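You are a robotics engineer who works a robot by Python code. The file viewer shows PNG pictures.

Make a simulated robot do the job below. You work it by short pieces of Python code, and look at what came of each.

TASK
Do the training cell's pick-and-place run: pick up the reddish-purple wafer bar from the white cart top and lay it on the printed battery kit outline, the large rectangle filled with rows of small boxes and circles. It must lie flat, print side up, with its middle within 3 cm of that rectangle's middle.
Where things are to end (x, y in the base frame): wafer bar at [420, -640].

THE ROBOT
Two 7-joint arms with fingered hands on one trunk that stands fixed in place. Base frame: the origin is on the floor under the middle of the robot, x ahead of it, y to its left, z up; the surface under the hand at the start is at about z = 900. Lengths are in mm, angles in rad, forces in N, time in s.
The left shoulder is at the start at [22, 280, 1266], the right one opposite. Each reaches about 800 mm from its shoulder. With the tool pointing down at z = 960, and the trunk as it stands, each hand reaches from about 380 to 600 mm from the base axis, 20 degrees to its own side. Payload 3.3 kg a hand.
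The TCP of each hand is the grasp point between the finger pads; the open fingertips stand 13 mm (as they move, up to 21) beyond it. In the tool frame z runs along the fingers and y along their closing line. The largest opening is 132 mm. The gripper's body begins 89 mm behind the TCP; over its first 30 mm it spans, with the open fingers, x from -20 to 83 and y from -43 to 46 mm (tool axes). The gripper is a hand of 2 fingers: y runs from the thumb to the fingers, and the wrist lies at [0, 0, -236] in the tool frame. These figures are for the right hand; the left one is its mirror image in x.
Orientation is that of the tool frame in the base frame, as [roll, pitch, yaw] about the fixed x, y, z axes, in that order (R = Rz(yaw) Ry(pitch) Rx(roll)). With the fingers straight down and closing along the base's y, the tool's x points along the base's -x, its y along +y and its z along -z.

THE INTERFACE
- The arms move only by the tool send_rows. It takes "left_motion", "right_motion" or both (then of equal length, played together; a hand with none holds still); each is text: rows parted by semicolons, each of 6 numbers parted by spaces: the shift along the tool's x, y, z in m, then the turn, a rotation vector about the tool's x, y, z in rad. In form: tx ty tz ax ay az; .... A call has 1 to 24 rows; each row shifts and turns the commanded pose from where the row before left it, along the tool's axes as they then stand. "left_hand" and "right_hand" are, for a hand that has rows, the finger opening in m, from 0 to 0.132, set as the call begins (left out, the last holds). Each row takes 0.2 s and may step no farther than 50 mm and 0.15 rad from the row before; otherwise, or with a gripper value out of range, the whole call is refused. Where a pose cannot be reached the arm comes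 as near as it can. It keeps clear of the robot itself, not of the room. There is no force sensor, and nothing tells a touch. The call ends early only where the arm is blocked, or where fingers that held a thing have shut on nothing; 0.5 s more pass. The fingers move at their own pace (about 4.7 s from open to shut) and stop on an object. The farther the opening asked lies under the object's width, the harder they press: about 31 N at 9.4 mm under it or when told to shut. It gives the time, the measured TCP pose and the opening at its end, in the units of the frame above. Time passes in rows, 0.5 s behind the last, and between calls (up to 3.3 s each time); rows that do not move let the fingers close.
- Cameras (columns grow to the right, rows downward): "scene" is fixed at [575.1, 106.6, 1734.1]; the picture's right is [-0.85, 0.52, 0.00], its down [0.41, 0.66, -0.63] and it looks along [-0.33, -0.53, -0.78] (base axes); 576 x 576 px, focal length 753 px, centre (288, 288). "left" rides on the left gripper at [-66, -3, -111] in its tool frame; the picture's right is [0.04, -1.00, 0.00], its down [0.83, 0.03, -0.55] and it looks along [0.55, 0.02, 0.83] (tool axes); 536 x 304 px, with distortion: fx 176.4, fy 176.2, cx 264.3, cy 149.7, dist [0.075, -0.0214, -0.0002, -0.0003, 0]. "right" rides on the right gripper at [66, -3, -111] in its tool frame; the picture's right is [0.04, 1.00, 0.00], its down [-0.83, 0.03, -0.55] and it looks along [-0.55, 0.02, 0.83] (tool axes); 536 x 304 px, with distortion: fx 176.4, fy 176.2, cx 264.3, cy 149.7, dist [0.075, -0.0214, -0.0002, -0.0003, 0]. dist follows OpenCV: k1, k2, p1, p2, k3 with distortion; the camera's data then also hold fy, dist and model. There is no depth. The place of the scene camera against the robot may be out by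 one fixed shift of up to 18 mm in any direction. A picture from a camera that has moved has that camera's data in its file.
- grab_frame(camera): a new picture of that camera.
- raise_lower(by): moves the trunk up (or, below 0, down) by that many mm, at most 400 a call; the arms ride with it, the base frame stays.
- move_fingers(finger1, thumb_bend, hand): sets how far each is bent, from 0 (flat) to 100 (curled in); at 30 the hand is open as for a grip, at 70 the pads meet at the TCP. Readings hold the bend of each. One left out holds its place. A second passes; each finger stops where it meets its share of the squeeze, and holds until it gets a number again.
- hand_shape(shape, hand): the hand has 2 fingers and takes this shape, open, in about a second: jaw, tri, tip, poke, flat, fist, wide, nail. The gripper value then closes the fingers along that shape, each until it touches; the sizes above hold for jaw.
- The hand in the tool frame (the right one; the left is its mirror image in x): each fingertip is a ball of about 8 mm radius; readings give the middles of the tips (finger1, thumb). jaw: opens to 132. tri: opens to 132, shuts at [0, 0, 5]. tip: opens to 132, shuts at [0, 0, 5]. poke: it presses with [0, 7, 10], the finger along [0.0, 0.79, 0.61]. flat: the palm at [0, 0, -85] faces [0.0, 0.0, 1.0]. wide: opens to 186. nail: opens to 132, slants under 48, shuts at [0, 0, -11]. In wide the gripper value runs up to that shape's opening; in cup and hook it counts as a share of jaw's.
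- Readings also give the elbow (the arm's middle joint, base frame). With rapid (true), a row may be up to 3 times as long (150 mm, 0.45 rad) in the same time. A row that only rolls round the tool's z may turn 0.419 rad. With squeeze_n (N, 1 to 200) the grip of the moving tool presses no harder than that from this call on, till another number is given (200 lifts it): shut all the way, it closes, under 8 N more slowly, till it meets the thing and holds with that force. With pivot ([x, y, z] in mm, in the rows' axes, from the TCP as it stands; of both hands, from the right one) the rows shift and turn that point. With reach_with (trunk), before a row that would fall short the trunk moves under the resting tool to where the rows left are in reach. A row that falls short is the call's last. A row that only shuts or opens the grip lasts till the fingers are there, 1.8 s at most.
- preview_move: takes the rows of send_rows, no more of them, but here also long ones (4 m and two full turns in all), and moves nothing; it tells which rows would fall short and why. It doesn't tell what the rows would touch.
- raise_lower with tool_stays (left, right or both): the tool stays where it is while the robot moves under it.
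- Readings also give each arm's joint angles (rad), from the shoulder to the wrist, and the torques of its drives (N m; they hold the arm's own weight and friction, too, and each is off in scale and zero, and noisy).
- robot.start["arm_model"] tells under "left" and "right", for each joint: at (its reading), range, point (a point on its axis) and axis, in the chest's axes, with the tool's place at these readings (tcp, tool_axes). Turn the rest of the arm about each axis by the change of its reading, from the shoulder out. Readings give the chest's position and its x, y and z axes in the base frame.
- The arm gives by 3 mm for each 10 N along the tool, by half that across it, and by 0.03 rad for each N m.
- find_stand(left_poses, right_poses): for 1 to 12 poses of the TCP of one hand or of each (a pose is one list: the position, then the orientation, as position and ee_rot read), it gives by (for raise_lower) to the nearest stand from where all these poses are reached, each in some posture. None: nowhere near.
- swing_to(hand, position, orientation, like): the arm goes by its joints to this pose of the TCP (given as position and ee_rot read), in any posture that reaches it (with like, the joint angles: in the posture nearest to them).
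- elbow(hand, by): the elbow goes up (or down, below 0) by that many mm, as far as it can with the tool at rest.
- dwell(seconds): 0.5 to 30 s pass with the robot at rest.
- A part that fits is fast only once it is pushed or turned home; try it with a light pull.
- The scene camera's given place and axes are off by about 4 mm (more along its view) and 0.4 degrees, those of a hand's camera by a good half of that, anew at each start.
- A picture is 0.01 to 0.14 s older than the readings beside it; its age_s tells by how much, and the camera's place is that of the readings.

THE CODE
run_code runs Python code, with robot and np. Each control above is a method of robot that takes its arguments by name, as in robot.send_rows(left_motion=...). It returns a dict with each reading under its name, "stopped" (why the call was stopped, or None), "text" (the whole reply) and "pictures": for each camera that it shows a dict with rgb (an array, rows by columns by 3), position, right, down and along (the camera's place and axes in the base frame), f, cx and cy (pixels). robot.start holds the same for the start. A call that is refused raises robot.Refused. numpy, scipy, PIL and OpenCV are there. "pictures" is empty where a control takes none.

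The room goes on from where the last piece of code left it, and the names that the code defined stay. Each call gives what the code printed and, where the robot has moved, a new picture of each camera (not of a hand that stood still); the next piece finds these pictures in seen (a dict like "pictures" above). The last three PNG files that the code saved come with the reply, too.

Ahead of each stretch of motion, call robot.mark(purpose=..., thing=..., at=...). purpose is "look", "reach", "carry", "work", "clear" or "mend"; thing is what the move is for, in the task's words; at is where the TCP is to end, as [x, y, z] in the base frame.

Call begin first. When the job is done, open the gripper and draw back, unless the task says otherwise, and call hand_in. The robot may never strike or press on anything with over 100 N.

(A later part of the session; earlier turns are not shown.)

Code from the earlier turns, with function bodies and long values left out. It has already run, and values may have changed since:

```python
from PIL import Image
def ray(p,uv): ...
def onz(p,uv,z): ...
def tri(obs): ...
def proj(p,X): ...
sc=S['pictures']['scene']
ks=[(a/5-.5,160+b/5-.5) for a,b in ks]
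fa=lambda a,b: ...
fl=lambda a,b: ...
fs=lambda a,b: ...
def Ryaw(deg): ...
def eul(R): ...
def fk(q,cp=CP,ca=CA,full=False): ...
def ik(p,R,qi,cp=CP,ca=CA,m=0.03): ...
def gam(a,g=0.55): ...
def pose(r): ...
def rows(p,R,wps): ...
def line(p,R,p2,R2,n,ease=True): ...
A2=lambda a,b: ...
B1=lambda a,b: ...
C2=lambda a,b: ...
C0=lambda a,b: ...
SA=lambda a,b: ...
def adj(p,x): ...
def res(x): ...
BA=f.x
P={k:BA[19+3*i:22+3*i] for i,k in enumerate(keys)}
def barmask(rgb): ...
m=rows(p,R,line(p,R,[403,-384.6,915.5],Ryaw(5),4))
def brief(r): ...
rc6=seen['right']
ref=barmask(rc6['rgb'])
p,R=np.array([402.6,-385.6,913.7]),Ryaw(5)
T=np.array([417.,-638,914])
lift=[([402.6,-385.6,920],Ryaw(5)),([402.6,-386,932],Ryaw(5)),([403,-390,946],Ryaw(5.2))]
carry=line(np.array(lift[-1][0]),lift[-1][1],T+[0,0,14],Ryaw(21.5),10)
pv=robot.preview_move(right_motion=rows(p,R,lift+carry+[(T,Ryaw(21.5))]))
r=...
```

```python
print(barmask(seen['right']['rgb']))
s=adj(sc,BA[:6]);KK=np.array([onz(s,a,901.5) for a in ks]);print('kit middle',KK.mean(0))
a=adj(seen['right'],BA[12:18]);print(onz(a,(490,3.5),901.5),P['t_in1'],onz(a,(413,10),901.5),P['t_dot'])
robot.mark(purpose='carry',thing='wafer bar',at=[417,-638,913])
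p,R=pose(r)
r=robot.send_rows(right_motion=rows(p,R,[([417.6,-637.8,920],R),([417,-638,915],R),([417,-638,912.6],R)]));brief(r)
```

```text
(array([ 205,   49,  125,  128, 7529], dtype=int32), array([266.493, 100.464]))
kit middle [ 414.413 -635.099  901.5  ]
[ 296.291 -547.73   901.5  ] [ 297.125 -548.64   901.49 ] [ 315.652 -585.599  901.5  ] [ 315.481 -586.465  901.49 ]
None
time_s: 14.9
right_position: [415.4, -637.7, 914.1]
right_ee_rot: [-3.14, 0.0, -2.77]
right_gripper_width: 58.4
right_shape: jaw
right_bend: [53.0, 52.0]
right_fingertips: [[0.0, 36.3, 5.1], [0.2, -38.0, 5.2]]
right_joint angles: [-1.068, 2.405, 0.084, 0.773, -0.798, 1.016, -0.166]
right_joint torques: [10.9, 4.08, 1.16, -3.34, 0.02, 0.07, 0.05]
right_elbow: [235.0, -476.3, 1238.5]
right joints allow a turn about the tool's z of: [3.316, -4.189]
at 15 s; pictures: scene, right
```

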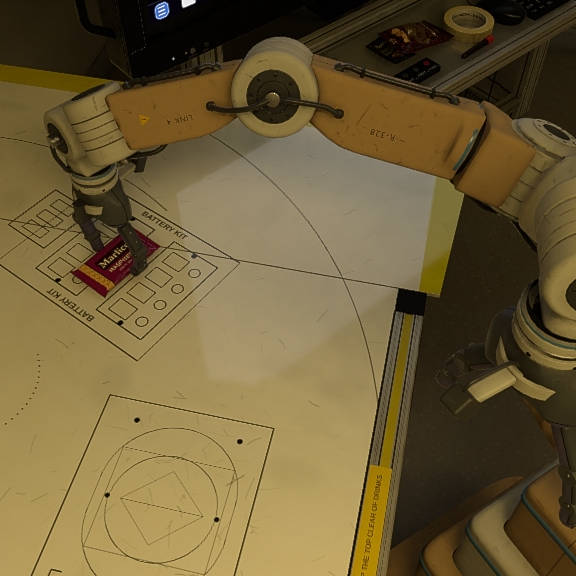

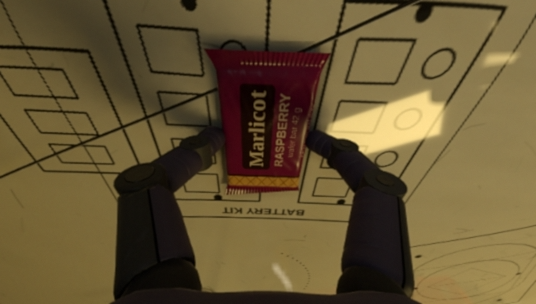

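```python
p,R=pose(r);p=np.array([416,-638,913.])
w=[([416,-638,924],R),([415,-637,945],R),([408,-626,970],R),([392,-600,992],R),([371,-565,1006],R),([352,-535,1013],R),([343,-520,1015],R)]
m=rows(p,R,w)
pv=robot.preview_move(right_motion=m);print(pv['text'])
if 'every row' in pv['text']:
    robot.mark(purpose='clear',thing='wafer bar',at=[343,-520,1015])
    r=robot.send_rows(right_motion='0 0 0 0 0 0',right_hand=0.088);brief(r)
    if r['right_gripper_width']>78:
        r=robot.send_rows(right_motion=m);brief(r)
```

```text
every row is in reach
right fingertips at the last pose, as now bent (base frame): [[328.0, -486.0, 1010.0], [356.0, -555.0, 1010.0]]
None
time_s: 16.4
right_position: [416.0, -637.4, 913.7]
right_ee_rot: [3.138, -0.003, -2.767]
right_gripper_width: 94.1
right_shape: jaw
right_bend: [42.0, 42.0]
right_fingertips: [[-0.9, 55.0, 5.4], [0.0, -52.8, 5.0]]
right_joint angles: [-1.08, 2.41, 0.079, 0.757, -0.789, 1.031, -0.168]
right_joint torques: [11.21, 4.71, 0.64, -3.79, 0.09, -0.13, 0.06]
right_elbow: [236.1, -475.0, 1235.0]
right joints allow a turn about the tool's z of: [3.316, -4.189]
stopped in row 2 (right hand): the held thing left the tool; the commanded pose is now the measured one
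time_s: 17.1
right_position: [415.8, -638.0, 933.4]
right_ee_rot: [3.139, -0.001, -2.767]
right_gripper_width: 84.2
right_shape: jaw
right_bend: [44.0, 45.0]
right_fingertips: [[-0.1, 50.9, 5.7], [-0.1, -50.7, 5.1]]
right_joint angles: [-1.037, 2.428, 0.037, 0.756, -0.806, 1.072, -0.182]
right_joint torques: [11.66, 4.71, 0.78, -4.01, 0.0, 0.0, 0.03]
right_elbow: [237.5, -471.7, 1247.4]
right joints allow a turn about the tool's z of: [3.316, -4.189]
at 17 s; pictures: scene, right
```

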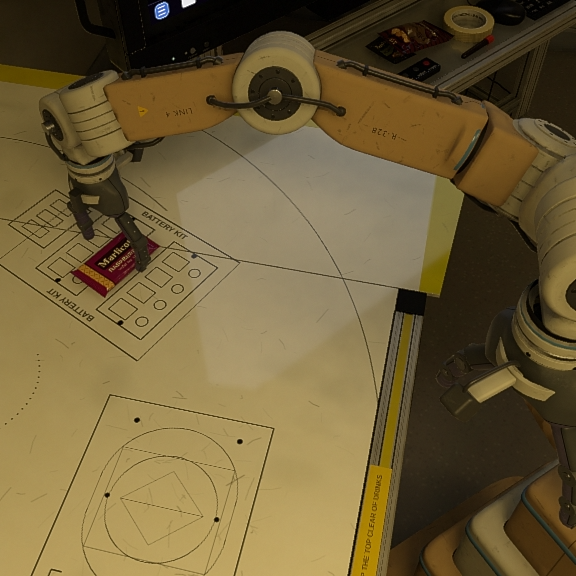

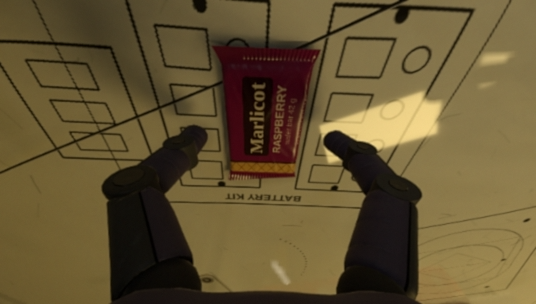

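```python
p,R=pose(r)
w=[([415,-636,950],R),([408,-625,973],R),([392,-600,993],R),([371,-565,1006],R),([352,-535,1013],R),([343,-520,1015],R)]
robot.mark(purpose='clear',thing='wafer bar',at=[343,-520,1015])
r=robot.send_rows(right_motion=rows(p,R,w),right_hand=0.132);brief(r)
sf=robot.grab_frame(camera='scene')['pictures']['scene'];rf=robot.grab_frame(camera='right')['pictures']['right']
Image.fromarray(sf['rgb']).crop((0,160,260,380)).resize((1300,1100),Image.BICUBIC).save('a.png')
```

```text
None
time_s: 18.8
right_position: [341.8, -521.2, 1015.1]
right_ee_rot: [-3.141, -0.002, -2.766]
right_gripper_width: 131.9
right_shape: jaw
right_bend: [29.0, 30.0]
right_fingertips: [[0.0, 75.0, 4.6], [0.3, -74.9, 5.3]]
right_joint angles: [-0.325, 2.34, 0.145, 1.641, -1.18, 0.682, 0.038]
right_joint torques: [7.92, 8.55, 3.61, -2.81, -0.03, -0.02, 0.01]
right_elbow: [125.5, -485.1, 1348.1]
right joints allow a turn about the tool's z of: [2.967, -3.142]
at 19 s; pictures: scene, right, a.png
```

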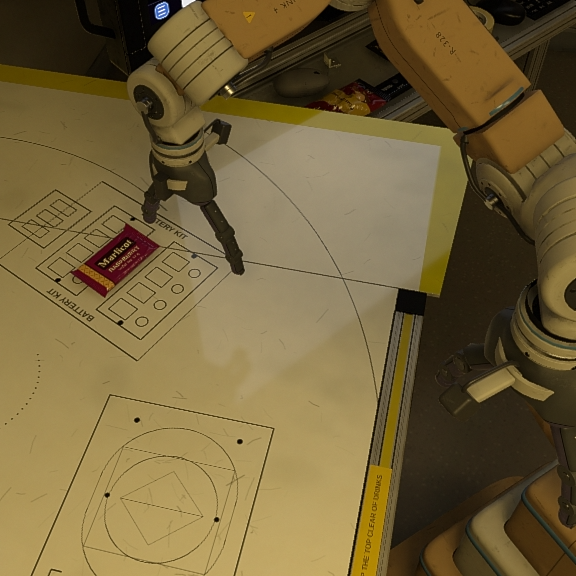

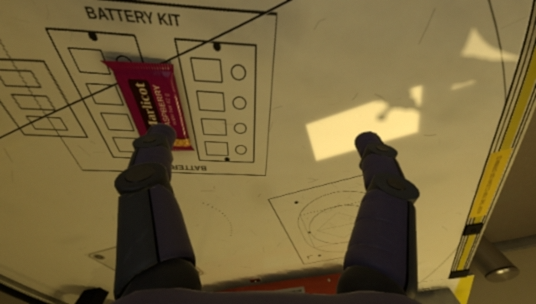

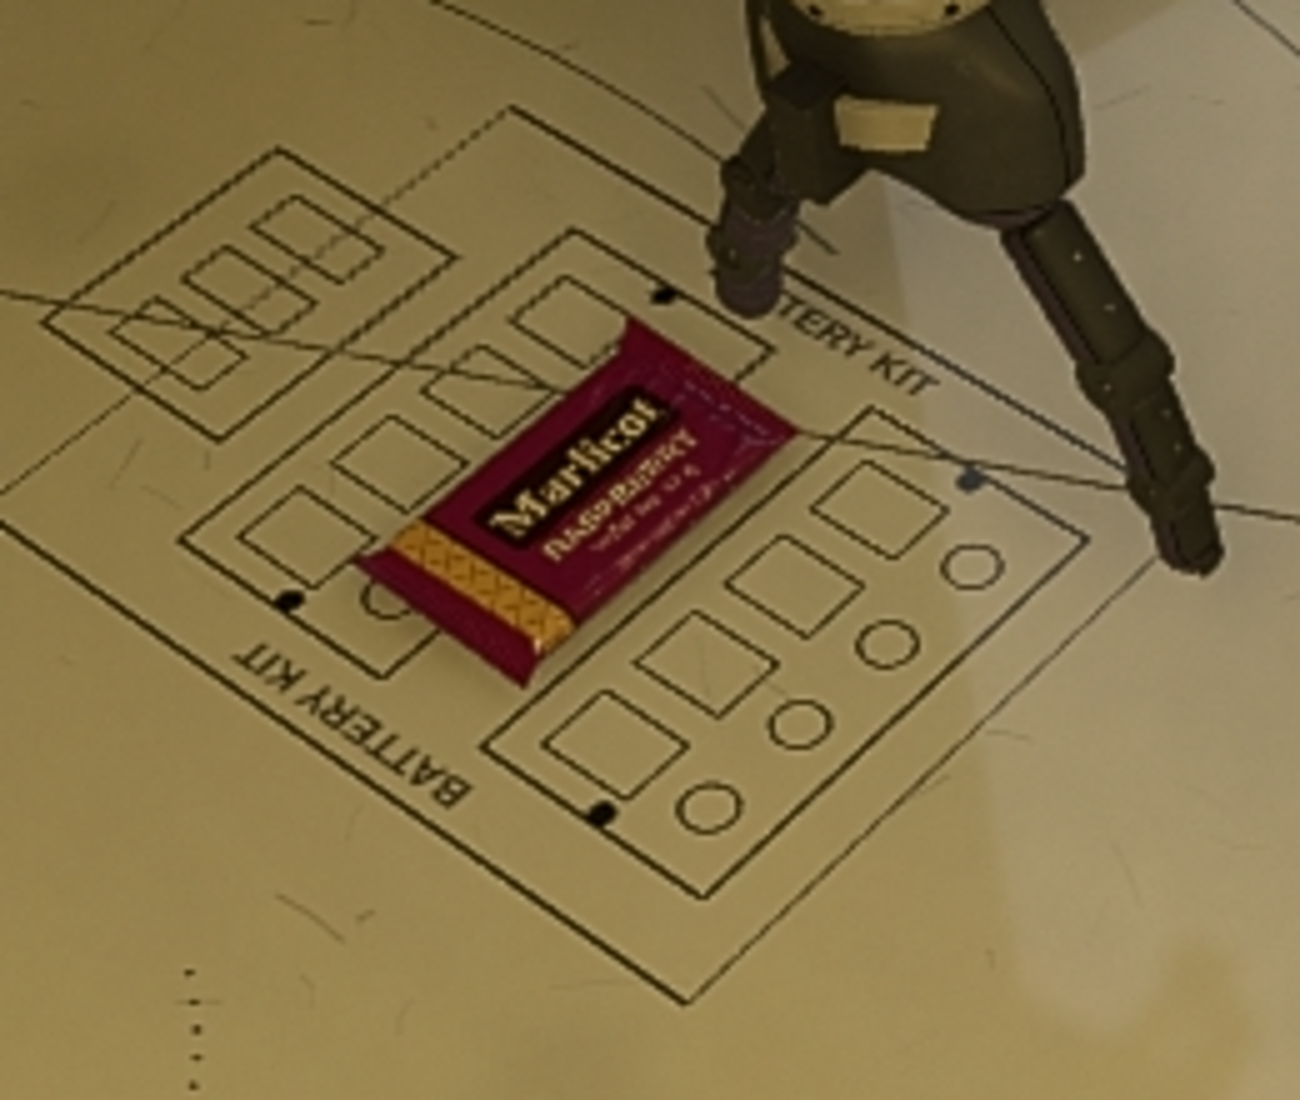

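```python
Cf=np.array([onz(s,fs(*uv),z) for uv,z in [((628,316),917),((800,432),910),((526,689),904.5),((353,560),912)]])
c=Cf.mean(0);print(c,np.linalg.norm((c-KK.mean(0))[:2]),np.linalg.norm(c[:2]-[420,-640]))
```

```text
[ 416.499 -633.743  910.875] 2.4878060660392527 7.169418739707133
at 19 s; pictures: none, as the robot has not moved
```

Request:
hand_in()

```text
Handed in.
```

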